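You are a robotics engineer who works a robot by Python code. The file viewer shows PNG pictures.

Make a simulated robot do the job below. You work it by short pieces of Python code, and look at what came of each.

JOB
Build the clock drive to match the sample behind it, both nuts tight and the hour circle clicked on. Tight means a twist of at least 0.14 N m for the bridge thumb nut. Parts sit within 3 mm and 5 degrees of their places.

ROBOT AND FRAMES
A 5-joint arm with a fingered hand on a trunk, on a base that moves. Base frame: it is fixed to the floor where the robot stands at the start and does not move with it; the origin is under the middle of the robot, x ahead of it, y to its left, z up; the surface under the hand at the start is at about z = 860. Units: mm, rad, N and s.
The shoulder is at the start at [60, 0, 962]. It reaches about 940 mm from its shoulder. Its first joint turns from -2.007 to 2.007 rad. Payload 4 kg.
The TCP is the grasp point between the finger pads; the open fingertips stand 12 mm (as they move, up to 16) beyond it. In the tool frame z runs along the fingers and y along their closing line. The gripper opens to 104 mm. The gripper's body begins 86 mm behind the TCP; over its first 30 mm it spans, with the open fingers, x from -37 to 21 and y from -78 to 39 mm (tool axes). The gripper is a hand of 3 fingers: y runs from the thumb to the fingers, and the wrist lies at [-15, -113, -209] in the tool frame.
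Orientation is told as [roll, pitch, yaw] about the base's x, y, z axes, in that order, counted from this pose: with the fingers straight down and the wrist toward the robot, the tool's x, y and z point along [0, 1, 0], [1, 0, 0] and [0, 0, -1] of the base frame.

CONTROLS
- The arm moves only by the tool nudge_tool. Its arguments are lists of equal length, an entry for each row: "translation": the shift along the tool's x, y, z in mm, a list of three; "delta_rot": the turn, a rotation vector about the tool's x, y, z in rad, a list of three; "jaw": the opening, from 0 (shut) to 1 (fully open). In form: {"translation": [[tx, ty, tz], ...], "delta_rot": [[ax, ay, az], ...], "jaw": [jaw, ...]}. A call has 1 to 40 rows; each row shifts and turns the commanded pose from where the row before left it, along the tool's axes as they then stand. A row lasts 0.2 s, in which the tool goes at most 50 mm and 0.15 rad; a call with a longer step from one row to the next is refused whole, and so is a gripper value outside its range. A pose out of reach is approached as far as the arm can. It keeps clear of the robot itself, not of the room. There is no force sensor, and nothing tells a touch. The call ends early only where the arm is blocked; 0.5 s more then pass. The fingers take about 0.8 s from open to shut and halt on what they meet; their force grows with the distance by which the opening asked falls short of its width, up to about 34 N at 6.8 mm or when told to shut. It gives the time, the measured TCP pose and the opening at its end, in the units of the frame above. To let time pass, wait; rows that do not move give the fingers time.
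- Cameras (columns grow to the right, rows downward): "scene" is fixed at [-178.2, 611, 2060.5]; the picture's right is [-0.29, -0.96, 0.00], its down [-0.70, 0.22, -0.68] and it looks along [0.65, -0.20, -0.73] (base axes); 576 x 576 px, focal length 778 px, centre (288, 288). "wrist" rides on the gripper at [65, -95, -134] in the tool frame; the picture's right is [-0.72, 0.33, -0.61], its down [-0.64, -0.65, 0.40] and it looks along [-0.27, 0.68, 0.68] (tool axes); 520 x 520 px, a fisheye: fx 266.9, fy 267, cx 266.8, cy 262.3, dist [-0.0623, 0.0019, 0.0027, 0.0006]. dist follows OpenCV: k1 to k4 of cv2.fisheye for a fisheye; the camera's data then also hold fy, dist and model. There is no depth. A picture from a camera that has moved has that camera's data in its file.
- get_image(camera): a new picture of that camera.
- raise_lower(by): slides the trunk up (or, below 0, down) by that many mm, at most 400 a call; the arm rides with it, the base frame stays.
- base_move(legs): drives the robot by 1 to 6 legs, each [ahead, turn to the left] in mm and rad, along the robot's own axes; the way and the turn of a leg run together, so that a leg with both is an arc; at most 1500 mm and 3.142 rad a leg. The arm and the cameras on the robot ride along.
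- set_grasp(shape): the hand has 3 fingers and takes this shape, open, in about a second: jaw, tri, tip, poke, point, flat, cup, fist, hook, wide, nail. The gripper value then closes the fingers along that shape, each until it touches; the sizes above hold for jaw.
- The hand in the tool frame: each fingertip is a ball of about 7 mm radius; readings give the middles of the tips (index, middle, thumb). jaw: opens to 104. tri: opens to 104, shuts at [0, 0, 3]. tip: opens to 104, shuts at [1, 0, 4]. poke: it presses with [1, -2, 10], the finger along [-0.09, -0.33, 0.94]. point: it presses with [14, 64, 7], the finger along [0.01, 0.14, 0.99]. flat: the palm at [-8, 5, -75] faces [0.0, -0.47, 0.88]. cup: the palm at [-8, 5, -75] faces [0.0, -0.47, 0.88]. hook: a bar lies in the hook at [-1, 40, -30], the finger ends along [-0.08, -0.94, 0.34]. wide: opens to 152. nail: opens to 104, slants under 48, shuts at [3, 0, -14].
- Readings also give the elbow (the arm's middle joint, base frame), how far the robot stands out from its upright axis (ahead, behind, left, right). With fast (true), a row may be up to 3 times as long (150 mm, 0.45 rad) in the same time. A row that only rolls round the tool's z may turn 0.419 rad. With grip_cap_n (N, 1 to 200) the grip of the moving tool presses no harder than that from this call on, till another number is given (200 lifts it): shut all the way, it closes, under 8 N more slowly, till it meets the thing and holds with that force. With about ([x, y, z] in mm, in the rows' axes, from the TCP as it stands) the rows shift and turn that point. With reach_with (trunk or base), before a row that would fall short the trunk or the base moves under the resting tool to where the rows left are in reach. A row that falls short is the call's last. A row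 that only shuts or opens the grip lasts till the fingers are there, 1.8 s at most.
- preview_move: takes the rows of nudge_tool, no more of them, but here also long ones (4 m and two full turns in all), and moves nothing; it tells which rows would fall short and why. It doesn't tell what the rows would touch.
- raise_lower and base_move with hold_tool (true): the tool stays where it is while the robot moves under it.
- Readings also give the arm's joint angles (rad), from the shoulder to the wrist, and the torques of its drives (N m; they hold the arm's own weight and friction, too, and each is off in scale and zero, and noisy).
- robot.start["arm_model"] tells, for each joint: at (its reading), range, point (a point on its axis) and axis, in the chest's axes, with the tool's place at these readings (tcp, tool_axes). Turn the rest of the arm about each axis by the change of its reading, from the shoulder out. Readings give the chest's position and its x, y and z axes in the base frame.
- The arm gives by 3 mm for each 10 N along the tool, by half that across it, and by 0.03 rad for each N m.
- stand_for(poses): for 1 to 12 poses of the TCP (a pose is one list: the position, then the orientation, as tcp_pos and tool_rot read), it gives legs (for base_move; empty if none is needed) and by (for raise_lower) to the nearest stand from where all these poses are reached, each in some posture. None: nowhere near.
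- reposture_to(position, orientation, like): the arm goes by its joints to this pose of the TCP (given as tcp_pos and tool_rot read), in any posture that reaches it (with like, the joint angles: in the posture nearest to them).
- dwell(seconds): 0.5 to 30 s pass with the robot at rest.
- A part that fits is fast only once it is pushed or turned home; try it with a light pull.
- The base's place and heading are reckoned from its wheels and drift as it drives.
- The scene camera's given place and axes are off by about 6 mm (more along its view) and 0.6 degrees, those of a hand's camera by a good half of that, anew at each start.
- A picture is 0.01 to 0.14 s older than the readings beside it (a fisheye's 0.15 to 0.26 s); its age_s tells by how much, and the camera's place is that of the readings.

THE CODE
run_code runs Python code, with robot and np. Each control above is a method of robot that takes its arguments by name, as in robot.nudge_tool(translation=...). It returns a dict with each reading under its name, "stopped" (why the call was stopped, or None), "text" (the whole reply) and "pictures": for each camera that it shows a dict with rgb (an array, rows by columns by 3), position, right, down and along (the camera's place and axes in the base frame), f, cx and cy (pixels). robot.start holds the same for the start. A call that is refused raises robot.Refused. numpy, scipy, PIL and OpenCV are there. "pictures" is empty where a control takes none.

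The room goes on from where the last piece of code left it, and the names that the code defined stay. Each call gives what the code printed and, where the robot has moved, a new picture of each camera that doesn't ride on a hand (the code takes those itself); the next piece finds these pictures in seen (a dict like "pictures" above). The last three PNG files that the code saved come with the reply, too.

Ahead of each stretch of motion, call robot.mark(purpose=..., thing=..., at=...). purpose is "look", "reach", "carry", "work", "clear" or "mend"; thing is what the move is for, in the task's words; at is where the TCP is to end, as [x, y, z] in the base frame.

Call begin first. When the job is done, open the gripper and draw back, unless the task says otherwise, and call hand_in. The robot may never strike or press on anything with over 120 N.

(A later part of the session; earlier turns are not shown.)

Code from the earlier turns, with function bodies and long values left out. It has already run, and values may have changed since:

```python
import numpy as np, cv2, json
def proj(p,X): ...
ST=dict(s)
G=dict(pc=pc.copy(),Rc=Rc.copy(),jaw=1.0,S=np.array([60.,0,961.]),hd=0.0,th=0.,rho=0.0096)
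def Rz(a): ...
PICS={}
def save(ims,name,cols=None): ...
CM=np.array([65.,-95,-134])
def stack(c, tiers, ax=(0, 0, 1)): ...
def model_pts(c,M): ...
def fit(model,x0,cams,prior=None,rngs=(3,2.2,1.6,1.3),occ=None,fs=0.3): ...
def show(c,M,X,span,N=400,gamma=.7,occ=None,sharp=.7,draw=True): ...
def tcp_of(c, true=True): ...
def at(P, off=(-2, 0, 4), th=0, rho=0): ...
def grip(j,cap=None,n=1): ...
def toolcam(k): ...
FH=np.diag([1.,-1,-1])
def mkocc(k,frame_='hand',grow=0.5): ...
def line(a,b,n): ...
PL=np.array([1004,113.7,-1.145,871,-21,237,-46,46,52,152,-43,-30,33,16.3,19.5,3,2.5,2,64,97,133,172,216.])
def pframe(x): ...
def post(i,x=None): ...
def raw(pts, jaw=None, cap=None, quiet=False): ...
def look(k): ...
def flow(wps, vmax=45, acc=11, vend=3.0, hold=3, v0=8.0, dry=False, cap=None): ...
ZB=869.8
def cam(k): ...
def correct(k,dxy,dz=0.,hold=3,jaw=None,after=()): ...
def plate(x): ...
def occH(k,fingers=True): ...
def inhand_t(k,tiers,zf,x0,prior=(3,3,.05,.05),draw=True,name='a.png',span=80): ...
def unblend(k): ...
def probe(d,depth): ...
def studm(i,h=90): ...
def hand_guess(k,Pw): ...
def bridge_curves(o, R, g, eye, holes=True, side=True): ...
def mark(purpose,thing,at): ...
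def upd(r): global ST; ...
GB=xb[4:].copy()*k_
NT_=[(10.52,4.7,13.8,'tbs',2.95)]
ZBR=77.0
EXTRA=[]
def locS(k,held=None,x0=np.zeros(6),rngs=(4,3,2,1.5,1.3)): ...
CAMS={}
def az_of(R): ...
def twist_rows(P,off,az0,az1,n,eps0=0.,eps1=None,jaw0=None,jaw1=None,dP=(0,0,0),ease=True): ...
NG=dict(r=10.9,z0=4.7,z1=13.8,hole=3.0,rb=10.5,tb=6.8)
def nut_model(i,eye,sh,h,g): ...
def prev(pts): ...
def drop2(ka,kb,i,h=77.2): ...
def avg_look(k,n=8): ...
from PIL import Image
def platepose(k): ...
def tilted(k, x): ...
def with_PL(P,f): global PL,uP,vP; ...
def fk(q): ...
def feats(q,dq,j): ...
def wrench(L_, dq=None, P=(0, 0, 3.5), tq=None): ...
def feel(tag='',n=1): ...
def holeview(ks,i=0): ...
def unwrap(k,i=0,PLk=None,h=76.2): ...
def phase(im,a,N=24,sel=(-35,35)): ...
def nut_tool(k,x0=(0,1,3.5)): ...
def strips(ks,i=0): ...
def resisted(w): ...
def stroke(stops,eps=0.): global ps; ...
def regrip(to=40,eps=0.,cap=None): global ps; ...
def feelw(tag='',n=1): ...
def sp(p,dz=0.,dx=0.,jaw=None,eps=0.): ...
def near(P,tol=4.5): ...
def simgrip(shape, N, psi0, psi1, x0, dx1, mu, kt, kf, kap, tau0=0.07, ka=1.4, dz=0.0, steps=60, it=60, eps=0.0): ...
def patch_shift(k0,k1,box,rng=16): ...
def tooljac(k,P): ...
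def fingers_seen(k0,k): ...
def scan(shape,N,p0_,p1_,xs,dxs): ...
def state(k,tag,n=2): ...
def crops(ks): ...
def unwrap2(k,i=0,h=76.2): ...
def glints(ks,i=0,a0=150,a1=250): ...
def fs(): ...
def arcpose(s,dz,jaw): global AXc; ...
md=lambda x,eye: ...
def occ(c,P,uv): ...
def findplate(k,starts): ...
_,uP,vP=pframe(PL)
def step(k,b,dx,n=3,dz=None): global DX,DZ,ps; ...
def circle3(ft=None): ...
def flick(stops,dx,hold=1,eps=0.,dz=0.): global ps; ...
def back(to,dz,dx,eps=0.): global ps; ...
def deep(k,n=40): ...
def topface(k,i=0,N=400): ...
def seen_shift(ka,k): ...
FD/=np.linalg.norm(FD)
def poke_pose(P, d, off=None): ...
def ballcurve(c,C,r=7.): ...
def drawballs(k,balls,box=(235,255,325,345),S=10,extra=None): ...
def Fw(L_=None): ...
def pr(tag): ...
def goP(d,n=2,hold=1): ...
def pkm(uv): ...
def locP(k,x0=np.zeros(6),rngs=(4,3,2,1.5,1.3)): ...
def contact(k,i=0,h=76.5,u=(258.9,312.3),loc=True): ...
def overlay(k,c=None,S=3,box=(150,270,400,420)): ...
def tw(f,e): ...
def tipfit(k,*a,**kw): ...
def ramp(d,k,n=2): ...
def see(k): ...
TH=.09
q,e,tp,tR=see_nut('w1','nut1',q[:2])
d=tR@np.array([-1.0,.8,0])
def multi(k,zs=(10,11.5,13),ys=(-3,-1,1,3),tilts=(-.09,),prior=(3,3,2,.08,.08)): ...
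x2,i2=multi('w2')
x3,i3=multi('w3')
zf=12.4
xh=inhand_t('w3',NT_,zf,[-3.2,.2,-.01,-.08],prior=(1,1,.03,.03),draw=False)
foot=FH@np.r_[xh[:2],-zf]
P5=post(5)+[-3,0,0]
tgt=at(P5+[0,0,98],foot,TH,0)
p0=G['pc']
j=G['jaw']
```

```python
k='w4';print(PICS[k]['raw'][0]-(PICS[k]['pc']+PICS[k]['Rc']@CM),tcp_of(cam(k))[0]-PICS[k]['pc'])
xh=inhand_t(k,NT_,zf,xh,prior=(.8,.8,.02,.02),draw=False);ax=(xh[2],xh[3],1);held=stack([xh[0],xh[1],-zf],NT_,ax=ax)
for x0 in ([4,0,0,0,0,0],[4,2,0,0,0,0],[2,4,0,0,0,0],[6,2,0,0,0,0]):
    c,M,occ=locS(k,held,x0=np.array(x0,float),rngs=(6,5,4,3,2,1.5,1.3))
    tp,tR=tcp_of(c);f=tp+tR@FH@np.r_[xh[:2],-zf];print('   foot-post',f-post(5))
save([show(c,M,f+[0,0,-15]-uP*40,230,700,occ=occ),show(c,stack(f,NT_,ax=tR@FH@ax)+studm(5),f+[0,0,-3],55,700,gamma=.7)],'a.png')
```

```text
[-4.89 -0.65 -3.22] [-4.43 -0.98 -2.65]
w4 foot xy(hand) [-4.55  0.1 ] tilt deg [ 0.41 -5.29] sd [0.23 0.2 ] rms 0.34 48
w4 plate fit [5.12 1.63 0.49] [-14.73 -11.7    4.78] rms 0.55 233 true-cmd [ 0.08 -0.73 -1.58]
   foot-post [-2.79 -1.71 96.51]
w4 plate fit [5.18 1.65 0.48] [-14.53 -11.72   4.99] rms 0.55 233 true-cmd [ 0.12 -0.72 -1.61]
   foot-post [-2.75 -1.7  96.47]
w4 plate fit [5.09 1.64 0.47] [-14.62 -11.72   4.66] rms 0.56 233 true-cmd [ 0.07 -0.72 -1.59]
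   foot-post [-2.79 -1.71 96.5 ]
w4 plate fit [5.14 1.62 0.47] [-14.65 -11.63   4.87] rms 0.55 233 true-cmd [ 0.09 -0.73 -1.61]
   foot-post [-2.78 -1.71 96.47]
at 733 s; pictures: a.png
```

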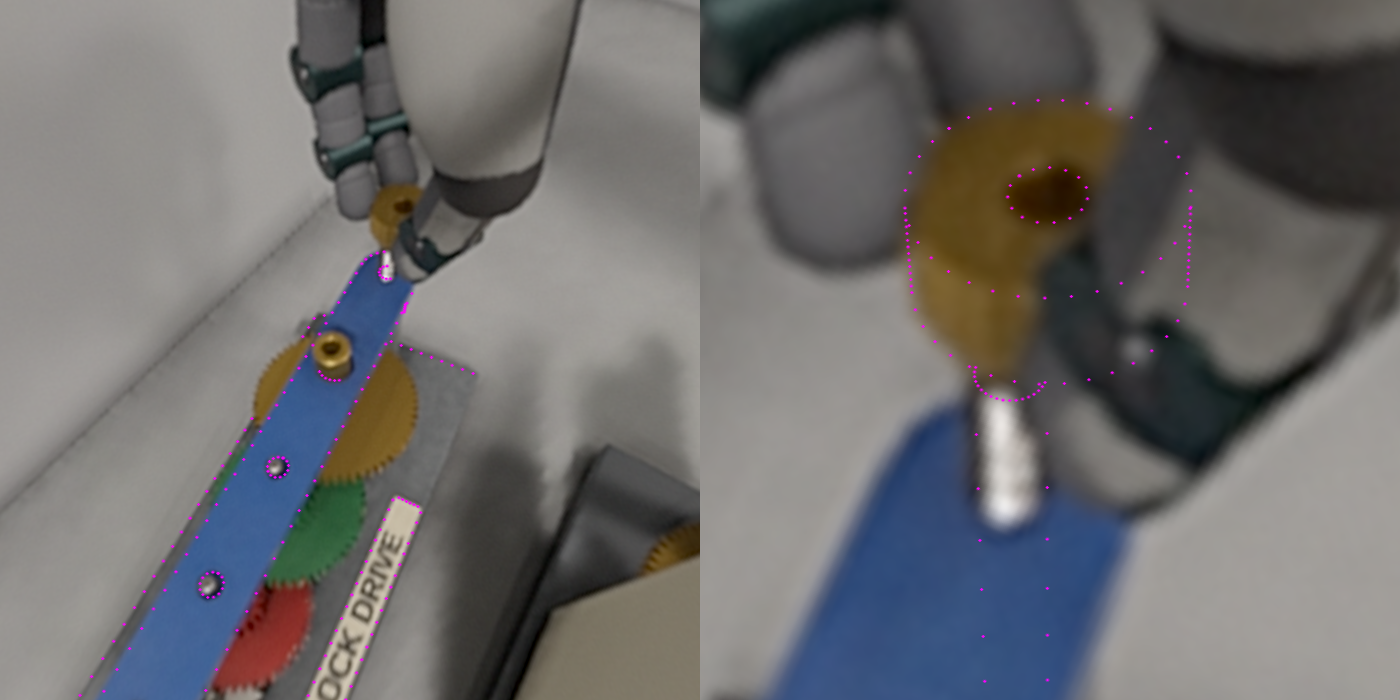

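```python
def shift_plate(k,keep=5):
    # take the yaw seen in picture k into the plate's model, keeping one post in place
    global uP,vP
    tp,tR=tcp_of(CAMS[k]);dy=az_of(tR)-az_of(PICS[k]['Rc'])+.0045;P=post(keep).copy();PL[2]-=dy;o0,uP,vP=pframe(PL);PL[:2]+=(P-post(keep))[:2];print('yaw by',np.degrees(-dy),'P0',post(0))
shift_plate('w4')
XS=np.array([5.1,1.6,-.004,.5,-.008,.004])
def stud_fit(k,i=5):
    c=CAMS[k];occ=mkocc(k,'world',1.2)
    def md(x): 
        P=post(i)+[x[0],x[1],0];d=(c['position']-P)[:2];a0=np.arctan2(d[1],d[0]);an=np.linspace(a0-1.5,a0+1.5,12);n_=np.array([-np.sin(a0),np.cos(a0),0])
        return [np.c_[P[0]+x[2]*np.cos(an),P[1]+x[2]*np.sin(an),0*an+PL[3]+ZBR],line(P+n_*x[2]+[0,0,ZBR+.5],P+n_*x[2]+[0,0,ZBR+8],8),line(P-n_*x[2]+[0,0,ZBR+.5],P-n_*x[2]+[0,0,ZBR+8],8)]
    x,sd,rms,n=fit(md,[0,0,2.9],[c],prior=[1,1,.3],occ=occ,rngs=(2,1.5,1.3));print('stud',x,sd,rms,n);return x
def nut5(k,new=True):
    global xh
    if new: look(k);print(ST['fingertips'],'F',wrench(ST)[0].round(1))
    xh=inhand_t(k,NT_,zf,xh,prior=(.8,.8,.02,.02),draw=False);ax=(xh[2],xh[3],1);held=stack([xh[0],xh[1],-zf],NT_,ax=ax)
    x0=np.r_[(PICS[k]['pc']+BIAS5-tcp_of(cam(k))[0])[:2],0,(PICS[k]['pc']+BIAS5-tcp_of(cam(k))[0])[2],0,0]
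    c,M,occ=locS(k,held,x0=x0,rngs=(5,4,3,2,1.5,1.3));tp,tR=tcp_of(c);f=tp+tR@FH@np.r_[xh[:2],-zf];e=f-post(5);a=tR@FH@ax
    print('foot - post',e,'world tilt',np.degrees(a[:2]))
    save([show(c,M,f+[0,0,-15]-uP*30,200,700,occ=occ),show(c,stack(f,NT_,ax=a)+stack(post(5),[(2.9,ZBR,90,'tbs')]),f+[0,0,0],50,700,gamma=.7)],'a.png');return e
BIAS5=np.array([0,-.7,-1.6])
e=nut5('w4',False);s=stud_fit('w4')
```

```text
yaw by 0.6944975566802396 P0 [991.84 119.85 873.81]
w4 foot xy(hand) [-4.55  0.12] tilt deg [ 0.37 -5.48] sd [0.19 0.19] rms 0.32 46
w4 plate fit [5.09 1.62 0.52] [ -2.2  -11.44   4.75] rms 0.55 234 true-cmd [ 0.07 -0.76 -1.59]
foot - post [-2.75 -1.73 96.5 ] world tilt [0.31 1.  ]
stud [-1.68  1.92  1.8 ] [0.19 0.2  0.1 ] 0.2845898615408583 24
at 733 s; pictures: a.png
```

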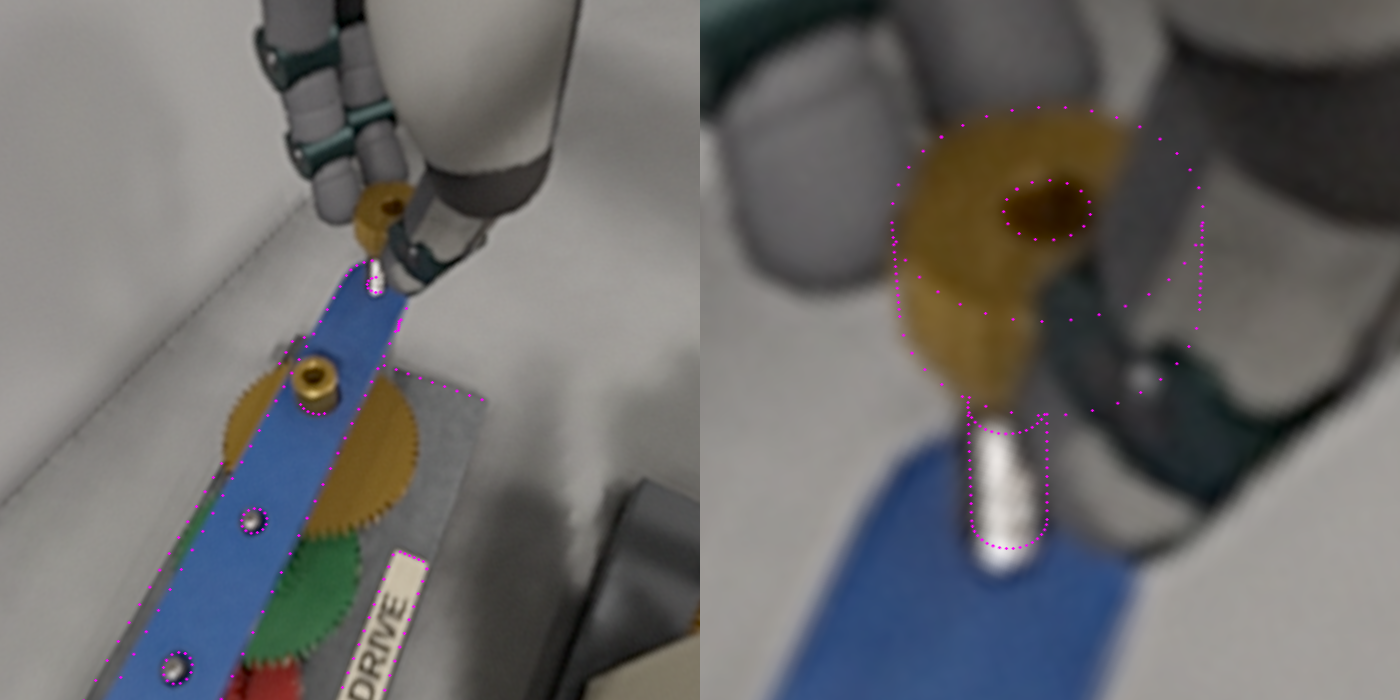

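```python
print(GB)
def topview(k,z,u0=150,u1=240,v0=-22,v1=22,S=14):
    c=CAMS[k];U,V=np.meshgrid(np.arange(u0,u1,1/S),np.arange(v1,v0,-1/S));X=post(0)+U.reshape(-1,1)*uP+V.reshape(-1,1)*vP+[0,0,z]
    uv=proj(c,X).astype(np.float32);im=cv2.remap(PICS[k]['f32'].astype(np.float32),uv[:,0].reshape(U.shape),uv[:,1].reshape(U.shape),cv2.INTER_CUBIC)
    im=(255*np.clip(im/255,0,1)**.6).astype(np.uint8).copy()
    for i in range(6):
        u=(post(i)-post(0))@uP
        cv2.circle(im,(int((u-u0)*S),int(v1*S)),int(3*S),(255,0,255),1);cv2.drawMarker(im,(int((u-u0)*S),int(v1*S)),(255,0,0),0,14,1)
    return im
Image.fromarray(np.vstack([topview('w4',ZBR,120,240,S=12)])).save('a.png')
```

```text
[ 20.93   6.6   -0.34  -0.26   3.15   3.15   5.78  63.9   96.89 132.81 171.71 215.9 ]
at 733 s; pictures: a.png
```

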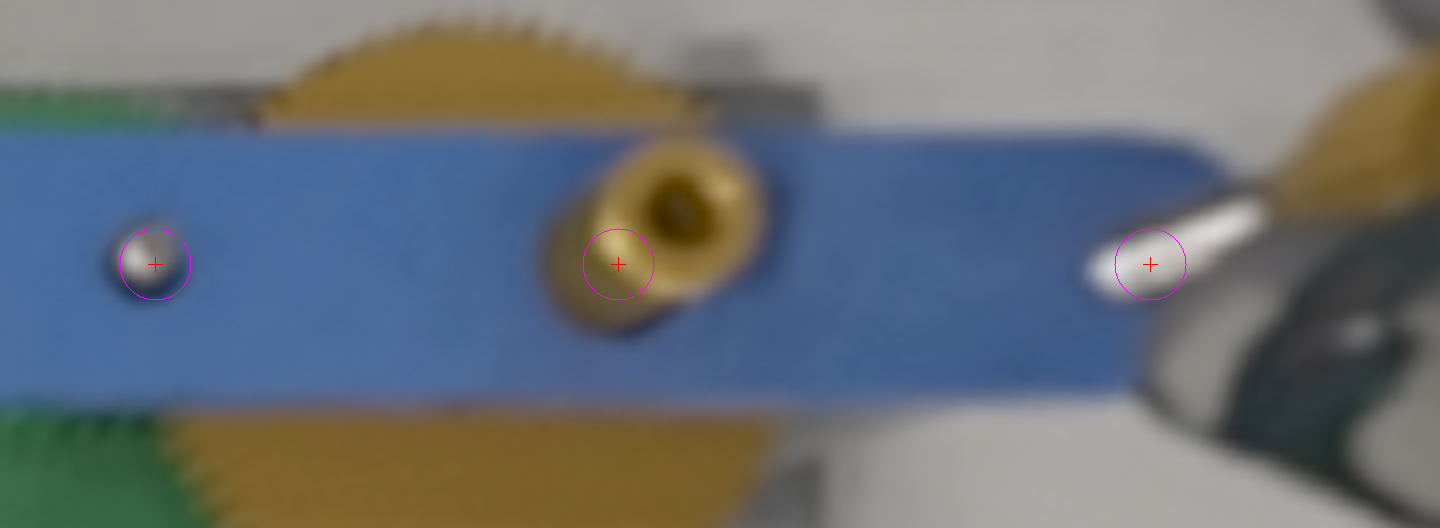

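```python
for k,p in PICS.items():
    s=p.get('st')
    if s and 330<s['time_s']<448: print(k,s['time_s'],np.round(s['tcp_pos']),np.round(s['tool_rot'],2),k in CAMS)
```

```text
t2 336.5 [669. 588. 965.] [-0.4  -0.    0.07] False
t3 338.0 [631. 598. 965.] [-0.4   0.    0.07] False
t4 339.2 [717. 700. 964.] [-0.41  0.    0.19] False
t5 341.5 [763. 589. 890.] [-0.4  -0.03  0.06] False
t6 344.4 [760. 587. 888.] [-0.4  -0.03  0.06] False
t7 346.7 [762. 587. 885.] [-0.41 -0.04  0.06] False
t8 349.6 [761. 588. 897.] [-0.41 -0.04  0.06] False
t9 351.6 [761. 588. 897.] [-0.41 -0.04  0.06] False
t10 351.6 [761. 588. 897.] [-0.41 -0.04  0.06] False
t11 352.6 [761. 588. 897.] [-0.41 -0.04  0.06] False
u0 353.1 [761. 588. 897.] [-0.41 -0.04  0.06] False
u1 353.6 [761. 588. 897.] [-0.41 -0.04  0.06] False
u2 354.1 [761. 588. 897.] [-0.41 -0.04  0.06] False
u3 354.6 [761. 588. 897.] [-0.41 -0.04  0.06] False
u4 355.2 [761. 588. 897.] [-0.41 -0.04  0.06] False
u5 355.7 [761. 588. 897.] [-0.41 -0.04  0.06] False
u6 356.2 [761. 588. 897.] [-0.41 -0.04  0.06] False
u7 356.7 [761. 588. 897.] [-0.41 -0.04  0.06] False
u8 358.7 [761. 588. 897.] [-0.41 -0.04  0.06] False
x1 368.5 [ 471. 1258. 1059.] [-0.41 -0.04  1.14] False
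x2 380.0 [ 708.  171. 1058.] [-0.41 -0.04  0.69] False
x3 380.0 [ 708.  171. 1058.] [-0.41 -0.04  0.69] False
x4 381.4 [ 794.  306. 1058.] [-0.41 -0.04  0.94] False
y1 386.5 [1044.   19.  976.] [-0.43 -0.06  0.43] False
y2 388.0 [1044.   17.  972.] [-0.43 -0.06  0.44] False
y3 389.7 [1045.   18.  968.] [-0.43 -0.06  0.44] False
y4 391.7 [1044.   18.  961.] [-0.43 -0.06  0.44] False
y5 393.7 [1044.   18.  953.] [-0.43 -0.06  0.44] False
y6 395.4 [1045.   19.  949.] [-0.43 -0.06  0.44] False
y7 398.4 [1032.   40. 1005.] [-0.36 -0.06  0.39] False
n1 403.4 [546. 353. 897.] [0.   0.   0.82] False
n2 405.5 [543. 350. 882.] [-0.    0.    0.83] False
n3 407.2 [543. 350. 882.] [-0.    0.    0.83] False
n4 411.5 [1000.  117.  979.] [-0.   -0.    0.07] True
n5 412.8 [997. 117. 979.] [-0.   -0.    0.07] True
n6 414.5 [999. 118. 970.] [-0.   -0.    0.07] True
n7 416.2 [999. 116. 969.] [-0.   -0.    0.07] True
n8 417.9 [999. 116. 966.] [-0.   -0.    0.07] True
n9 419.8 [1000.  117.  967.] [ 0.23 -0.   -0.25] True
n10 422.5 [1001.  114.  967.] [ 0.   -0.08  0.06] True
n11 427.8 [1023.   99.  967.] [-0.   -0.08  0.04] True
n12 433.7 [1023.  100.  967.] [-0.   -0.08  0.05] True
n13 439.2 [1026.  101.  972.] [-0.   -0.08  0.05] True
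n14 439.2 [1026.  101.  972.] [-0.   -0.08  0.05] False
n15 442.6 [1047.  115.  967.] [ 0.   -0.08  0.06] True
n16 444.2 [1019.   94.  965.] [-0.   -0.08  0.03] True
n17 446.3 [989. 118. 962.] [-0.38  0.    0.55] True
at 733 s; pictures: none, as the robot has not moved
```

```python
PLnow=PL.copy()
def setPL(x):
    global uP,vP
    PL[:]=x;o0,uP,vP=pframe(PL)
old=PLnow.copy();old[:2]=(1005,112);old[2]=np.radians(-65.2);setPL(old)
try:
    locS('y7',rngs=(6,5,4,3,2,1.3));locS('n4',rngs=(6,5,4,3,2,1.3))
    print([(k,((CAMS[k]['position']-post(0))@np.array([uP,vP,[0,0,1]]).T).round(0)) for k in ('y7','n4')])
    A=[topview('y7',ZBR,-30,90,S=12),topview('y7',ZBR,120,240,S=12),topview('n4',ZBR,-30,90,S=12)]
finally: setPL(PLnow)
print(((CAMS['w4']['position']-post(0))@np.array([uP,vP,[0,0,1]]).T).round(0))
Image.fromarray(np.vstack(A)).save('a.png')
```

```text
y7 plate fit [ 2.42 -1.15 -1.75] [-1.88 -0.92 -4.36] rms 0.45 289 true-cmd [ 1.61 -0.69 -1.88]
n4 plate fit [ 4.48 -1.68 -1.03] [-4.31 -1.5  -1.73] rms 0.38 217 true-cmd [ 4.65 -2.13 -1.35]
[('y7', array([ -35., -100.,  224.])), ('n4', array([-101.,  -64.,  238.]))]
[ 92. -43. 232.]
at 733 s; pictures: a.png
```

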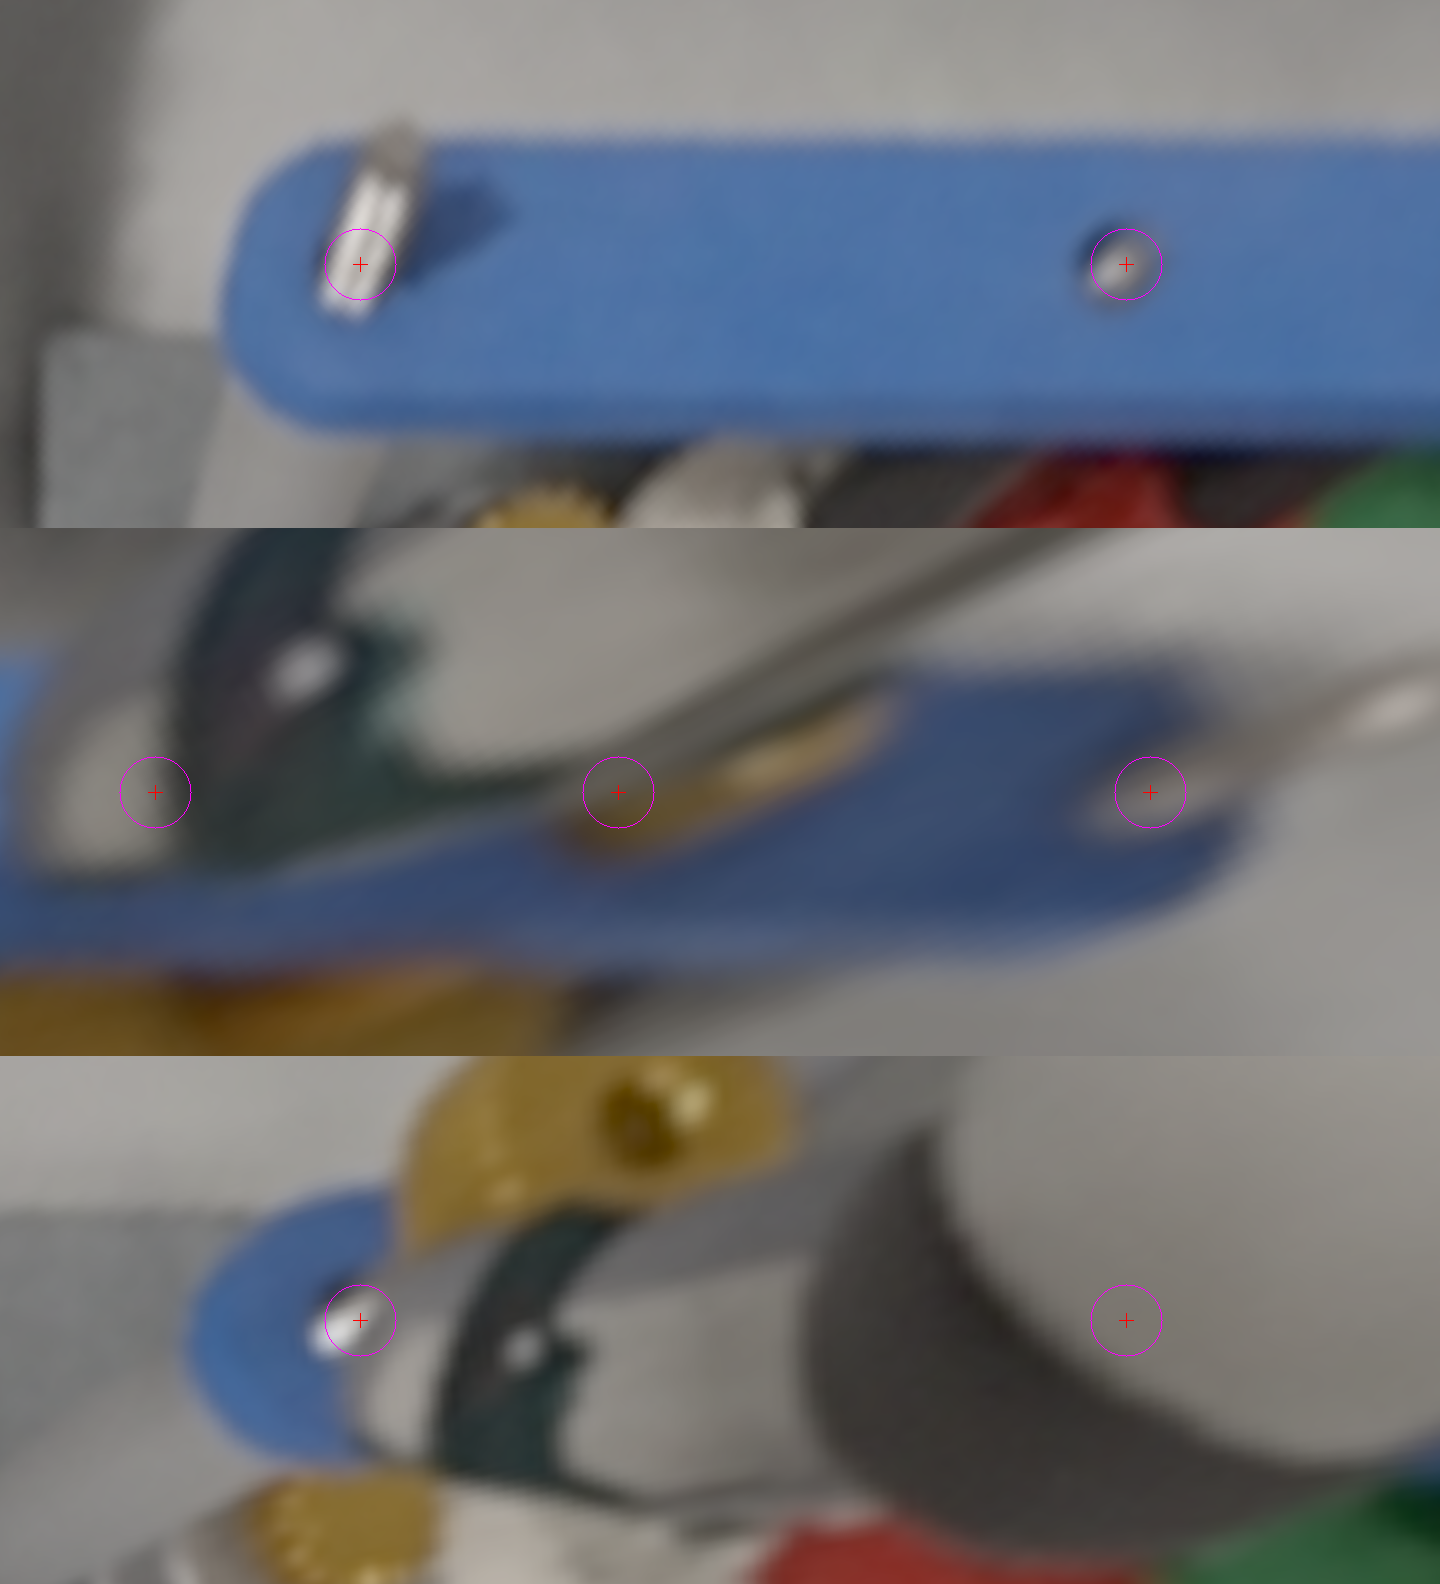

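```python
SO=np.array([0,.6])
correct('w4',SO-e[:2],dz=-5,after=(-3,-5))
e=nut5('w5')
```

```text
correct: tang 2.73 (cmd 2.08) rad 2.36 (cmd 1.71)
t 734.2 tcp [1087.86, -65.09, 973.9] err [-3.4  0.6 -0.3] rot err [ 2. -7. -2.] w 15.6 chest z 1135.1 tq [1.13, -23.13, -0.38, -4.77, -0.11, -0.26, -0.09]
[[5.6, 12.3, 3.3], [-11.3, 15.4, 3.5], [0.4, -15.5, 2.8]] F [ 0.5  0.3 -5.1]
w5 foot xy(hand) [-6.19 -2.04] tilt deg [-0.17 -5.13] sd [0.3  0.23] rms 0.37 37
w5 plate fit [2.34 1.87 0.6 ] [ -4.42 -11.52   0.26] rms 0.55 222 true-cmd [ 1.02 -0.25  2.55]
foot - post [ 2.08 -1.42 90.86] world tilt [-0.28  0.53]
at 734 s; pictures: scene, a.png
```

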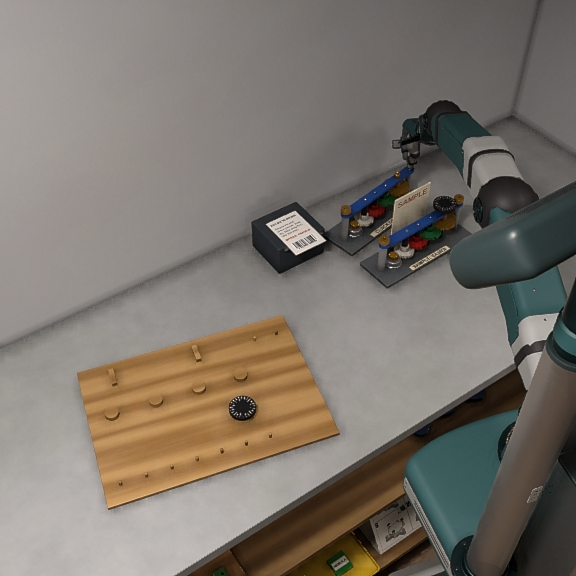

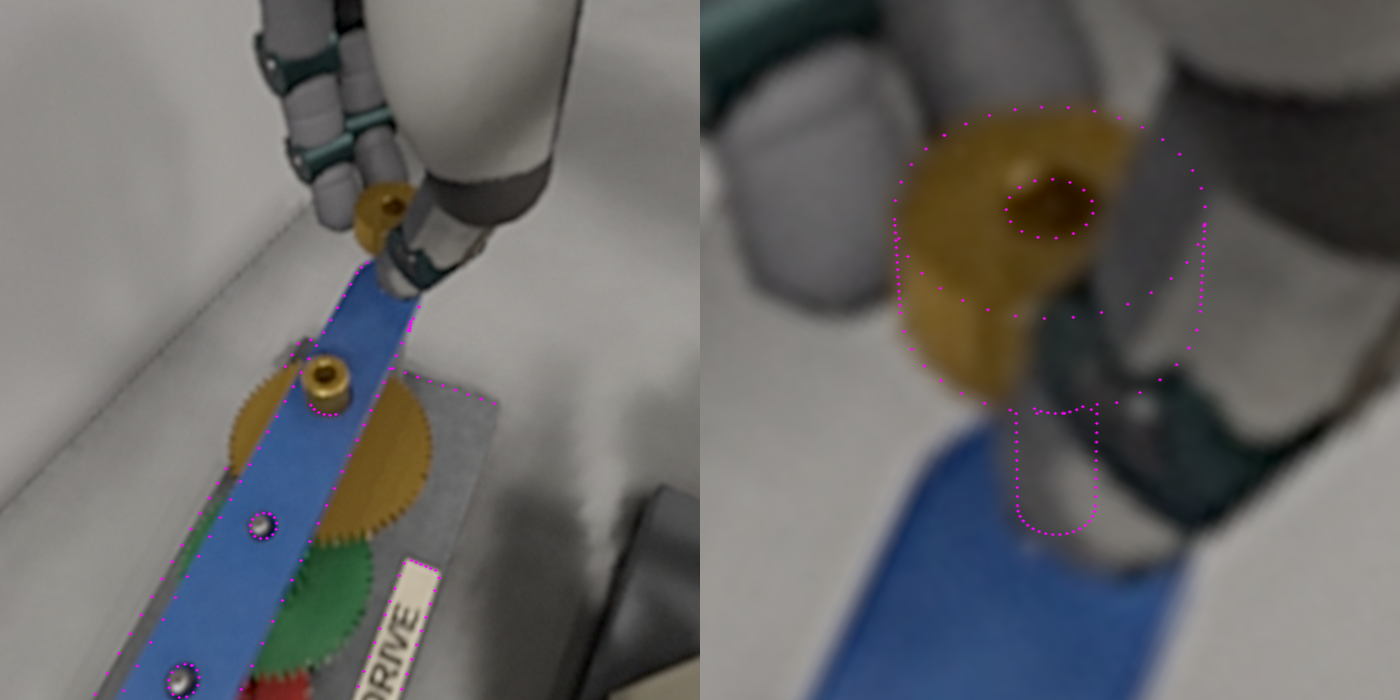

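```python
p0=G['pc'].copy();d=np.array([-1.8,1.7,0])
raw([p0+[0,0,2.5],p0+d*.5+[0,0,4],p0+d*.9+[0,0,4],p0+d+[0,0,3.2],p0+d+[0,0,3.2],p0+d+[0,0,3.2]])
zf=10.1;xh=np.array([-4.5,0,0,-.09]);BIAS5=np.array([1,-.3,-1.])
e=nut5('w6')
def onstud(e,k,z=90.5):
    c=CAMS[k];f=post(5)+e;v=f-c['position'];return (c['position']+v*(PL[3]+z-c['position'][2])/v[2]-post(5))[:2]
print('if at stud-top height',onstud(e,'w6'))
```

```text
t 735.5 tcp [1086.45, -64.31, 976.0] err [-3.  -0.4 -1.4] rot err [ 3. -6. -6.] w 16.4 chest z 1134.6 tq [0.92, -27.12, -0.34, -7.6, -0.1, -0.94, -0.04]
[[5.6, 12.3, 3.3], [-11.3, 15.4, 3.5], [0.4, -15.5, 2.8]] F [0.2 0.  0.6]
w6 foot xy(hand) [-3.96  1.01] tilt deg [-1.97 -4.93] sd [0.3  0.23] rms 0.40 45
w6 plate fit [5.84 2.54 0.53] [ -1.95 -10.6    5.6 ] rms 0.55 221 true-cmd [ 1.06 -0.71 -0.01]
foot - post [-2.52  2.63 93.47] world tilt [-0.63 -1.36]
if at stud-top height [-0.46  0.63]
at 736 s; pictures: scene, a.png
```

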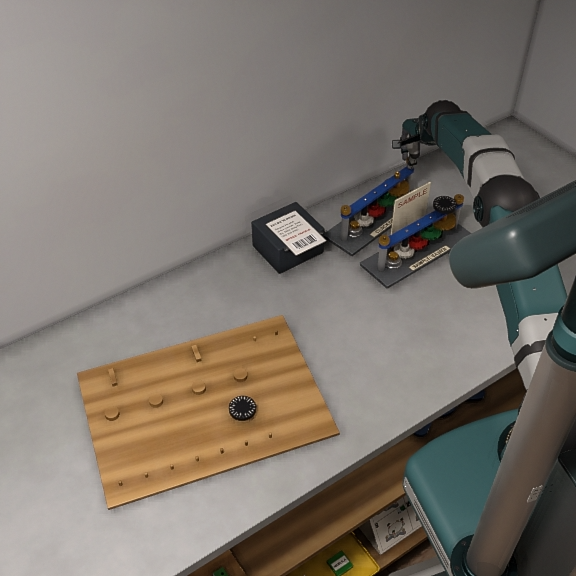

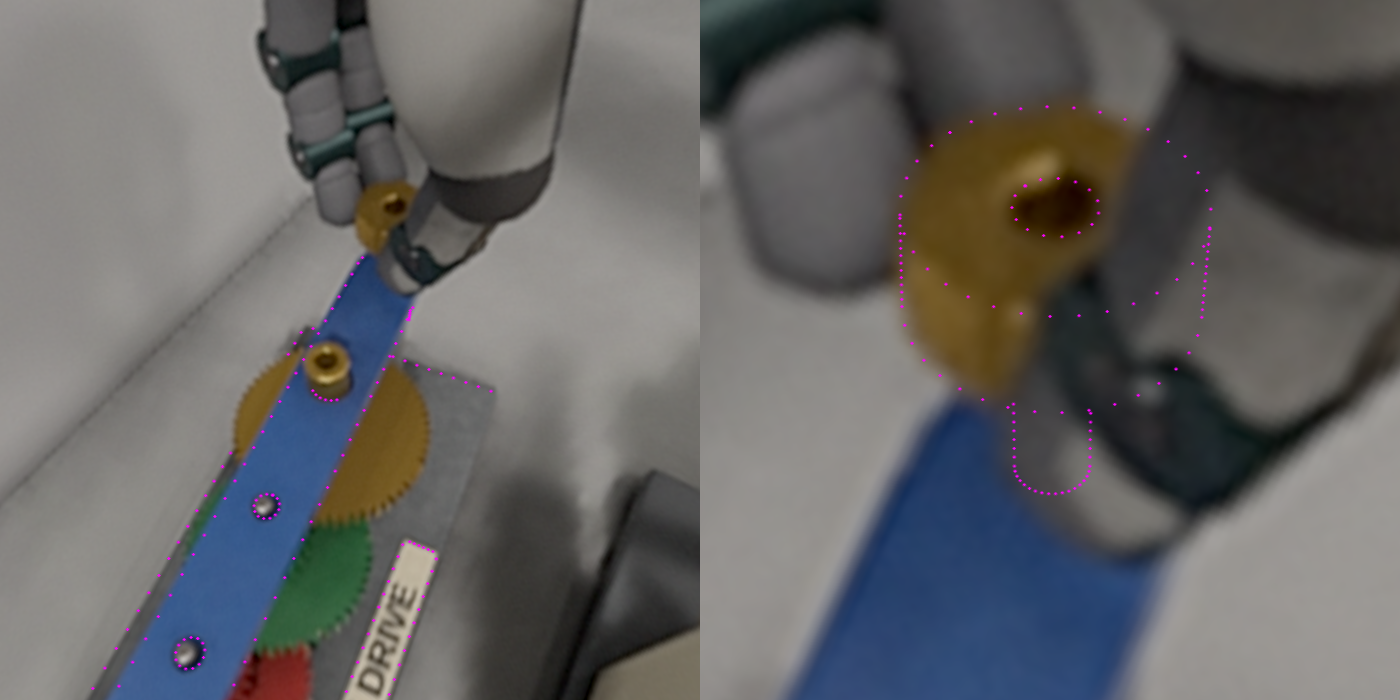

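```python
zf=12.2
probe([0,0],4.5);e=nut5('w7');print('if at stud-top height',onstud(e,'w7'))
```

```text
t 737.2 tcp [1086.55, -64.3, 970.5] err [-2.9 -0.3 -2.4] rot err [ 5. -6. -6.] w 16.8 chest z 1134.6 tq [0.85, -27.75, -0.27, -7.34, -0.09, -0.97, -0.05]
[[5.6, 12.3, 3.3], [-11.3, 15.4, 3.5], [0.4, -15.5, 2.8]] F [ 0.2 -0.   0.5]
w7 foot xy(hand) [-4.71 -0.73] tilt deg [-3.35 -4.6 ] sd [0.58 0.31] rms 0.48 36
w7 plate fit [ 2.47  0.95 -0.47] [ -5.34 -11.67   0.38] rms 0.53 214 true-cmd [ 1.17 -0.59 -0.3 ]
foot - post [-0.63  1.65 86.76] world tilt [-1.27 -2.61]
if at stud-top height [-3.25  4.18]
at 737 s; pictures: scene, a.png
```

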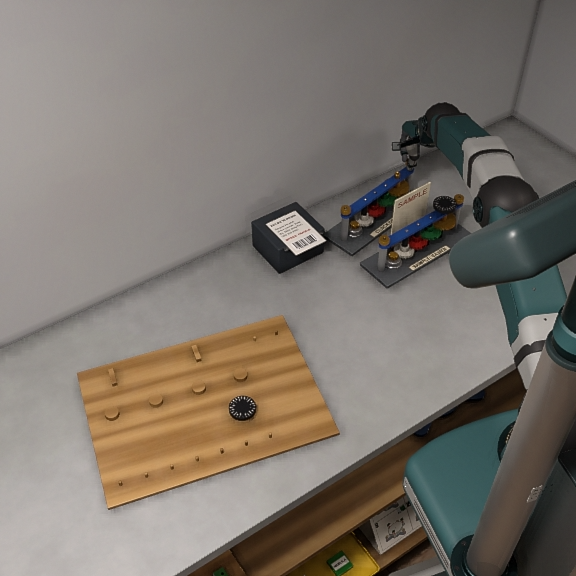

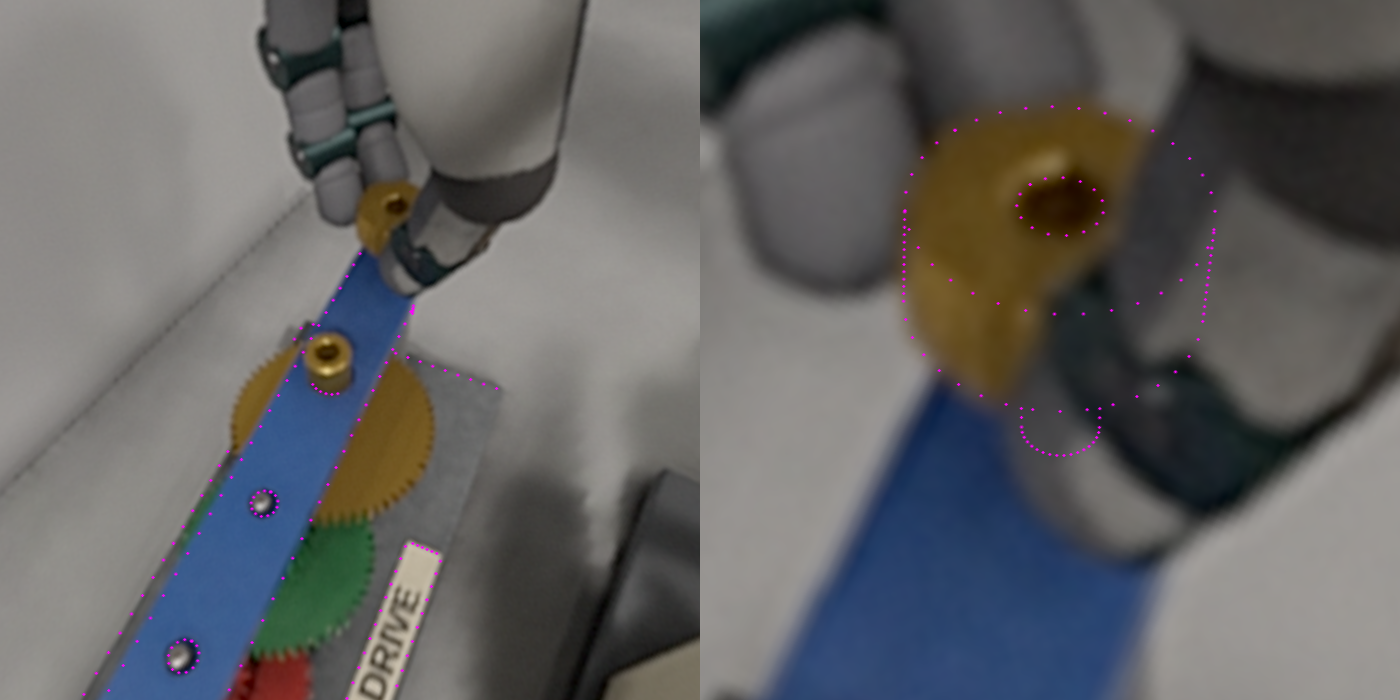

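```python
probe([0,-.2],5.);e=nut5('w8')
if wrench(ST)[0][2]>-2:
    probe([0,0],3.);e=nut5('w9')
```

```text
t 739.3 tcp [1088.15, -64.69, 965.9] err [-1.3 -0.5 -2. ] rot err [ 5. -6. -3.] w 15.6 chest z 1134.6 tq [1.69, -26.54, -0.09, -6.89, -0.09, -0.59, -0.1]
[[5.5, 12.8, 4.7], [-10.8, 16.7, 4.1], [0.4, -15.5, 2.8]] F [1.2 1.4 0.1]
w8 foot xy(hand) [-4.53 -1.06] tilt deg [-3.49 -4.38] sd [0.26 0.22] rms 0.35 41
w8 plate fit [ 1.96 -0.03 -1.3 ] [-3.33 -0.98 -5.16] rms 0.55 204 true-cmd [ 1.02 -0.24 -1.25]
foot - post [-0.36  2.04 80.79] world tilt [-1.78 -3.29]
t 741.0 tcp [1088.46, -64.99, 965.4] err [-1.  -0.8  0.5] rot err [ 3. -8. -3.] w 15.4 chest z 1134.6 tq [3.63, -24.5, -0.4, -5.25, -0.09, -0.4, -0.19]
[[6.1, 12.1, 3.0], [-11.1, 15.1, 3.4], [0.4, -15.5, 2.8]] F [ 3.6  0.4 -3.7]
w9 foot xy(hand) [-4.84 -1.18] tilt deg [-3.61 -4.56] sd [0.36 0.3 ] rms 0.42 37
w9 plate fit [ 1.82 -0.99 -0.  ] [-3.32 -0.62 -5.55] rms 0.54 203 true-cmd [ 1.69 -1.    0.94]
foot - post [ 0.39  0.96 79.99] world tilt [-1.7  -3.44]
at 741 s; pictures: scene, a.png
```

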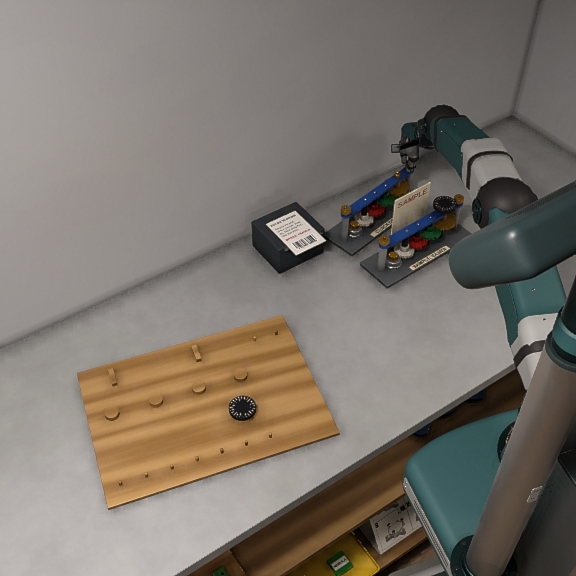

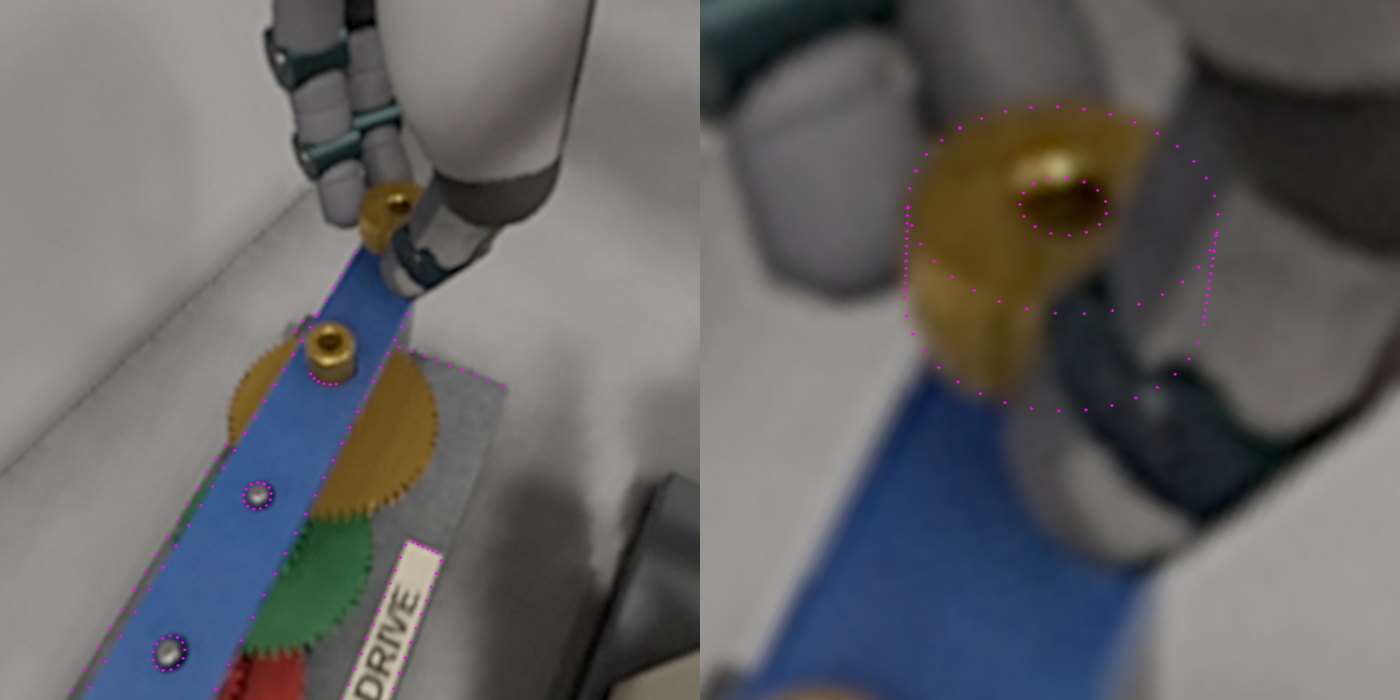

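```python
off=FH@np.r_[xh[:2]+9.2*xh[2:4],-zf+9.2];print(off)
Pn=G['pc']+G['Rc']@off;y_=G['Rc'][:,1];az0=np.arctan2(y_[1],y_[0]);eps0=np.arcsin(y_[2])
rows=twist_rows(Pn,off,az0,az0-np.radians(20),4,eps0,dP=G['Rc'][:,0]*1.2+[0,0,.5])
mark('work','second bridge thumb nut',rows[-1][:3]);prev(rows)
raw(rows+[rows[-1]]);feelw('turned')
look('w10');save([cv2.resize((255*(PICS['w10']['rgb'][250:380,190:320]/255.)**.6).astype(np.uint8),(780,780),interpolation=cv2.INTER_CUBIC)],'a.png')
```

```text
[-5.42  1.91  3.  ]
every row is in reach
t 742.3 tcp [1089.65, -64.38, 965.6] err [-1.4 -0.6 -1.2] rot err [-2. -1.  1.] w 17.0 chest z 1134.6 tq [0.97, -26.03, -0.33, -6.89, -0.09, -0.72, -0.06]
turned t 742.3 F [0.6 1.1 0.5] up -0.2 M 0.022 index [6.1, 12.1, 3.0] middle [-10.4, 15.9, 3.1] thumb [0.2, -14.5, 1.7] w 17.0 z 965.6
at 742 s; pictures: scene, a.png
```

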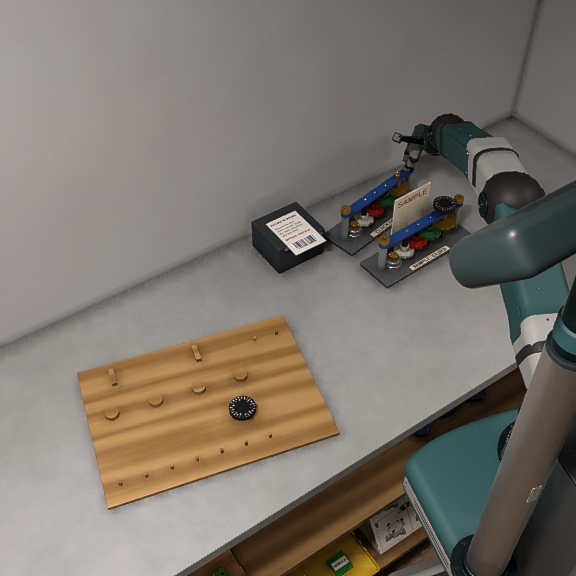

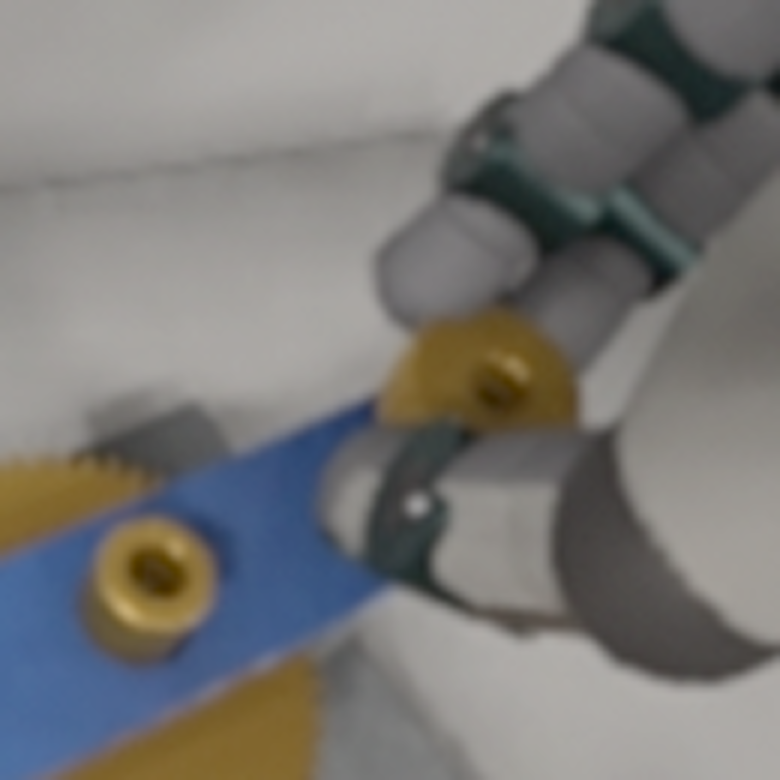

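```python
AX5=Pn+G['Rc'][:,0]*0;print(AX5-post(5))
mark('clear','second bridge thumb nut',G['pc']+[0,0,24])
grip(.31,cap=200)
p0=G['pc'].copy();raw([p0+[0,0,z] for z in (4,11,18,23,24)])
upd(robot.set_grasp(shape='poke'));G['jaw']=1.
raw([G['pc']]*4,quiet=True);print(ST['fingertips'],'finger dir',G['Rc']@FD)
look('q0');unblend('q0')
def loc5(k,bias=None,rngs=(5,4,3,2,1.5,1.3)):
    tp=tcp_of(cam(k))[0];b=np.array([2.5,.5,0.]) if bias is None else bias
    return locP(k,np.r_[b[:2],-.003,b[2],0,0],rngs=rngs)
x=loc5('q0')
def ov5(k,h=80,sh=(0,0),S=5,box=(130,240,330,390)):
    c=CAMS[k];x0,y0,x1,y1=box;im=cv2.resize((255*(PICS[k]['rgb'][y0:y1,x0:x1]/255.)**.6).astype(np.uint8),None,fx=S,fy=S,interpolation=cv2.INTER_CUBIC)
    M=plate(PL)+EXTRA+bridge_curves(post(0)+[0,0,ZBR]-uP*.4,Rz(PL[2]),GB,c['position'])+nut_model(5,c['position'],sh,h,NG)
    for cu in model_pts(c,M):
        for u_,v_ in proj(c,cu): cv2.circle(im,(int((u_-x0+.5)*S),int((v_-y0+.5)*S)),1,(255,0,255),-1)
    return im
Image.fromarray(ov5('q0',box=(100,240,330,420))).save('a.png')
Image.fromarray(cv2.resize((255*(PICS['q0']['rgb']/255.)**.6).astype(np.uint8),(1040,1040),interpolation=cv2.INTER_CUBIC)).save('b.png')
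```

```text
[-1.57  1.42 88.27]
grip t 743.4 w 33.8 [[5.4, 23.0, 4.3], [-10.7, 23.7, 2.8], [-0.8, -23.9, 1.8]]
t 744.6 tcp [1090.26, -65.17, 989.7] err [-0.8 -1.4 -1.1] rot err [-2. -2.  0.] w 34.0 chest z 1134.6 tq [0.65, -26.13, -0.57, -7.44, -0.1, -0.89, -0.06]
[[2.0, 0.3, 3.3], [-8.1, -4.0, -47.0], [6.0, -3.3, -41.8]] finger dir [-0.12  0.28 -0.95]
q0 plate fit [3.06 2.28 0.36] [ -3.83 -11.12  -5.05] rms 0.50 225 true-cmd [ 1.61 -0.68 -1.48]
at 747 s; pictures: scene, a.png, b.png
```

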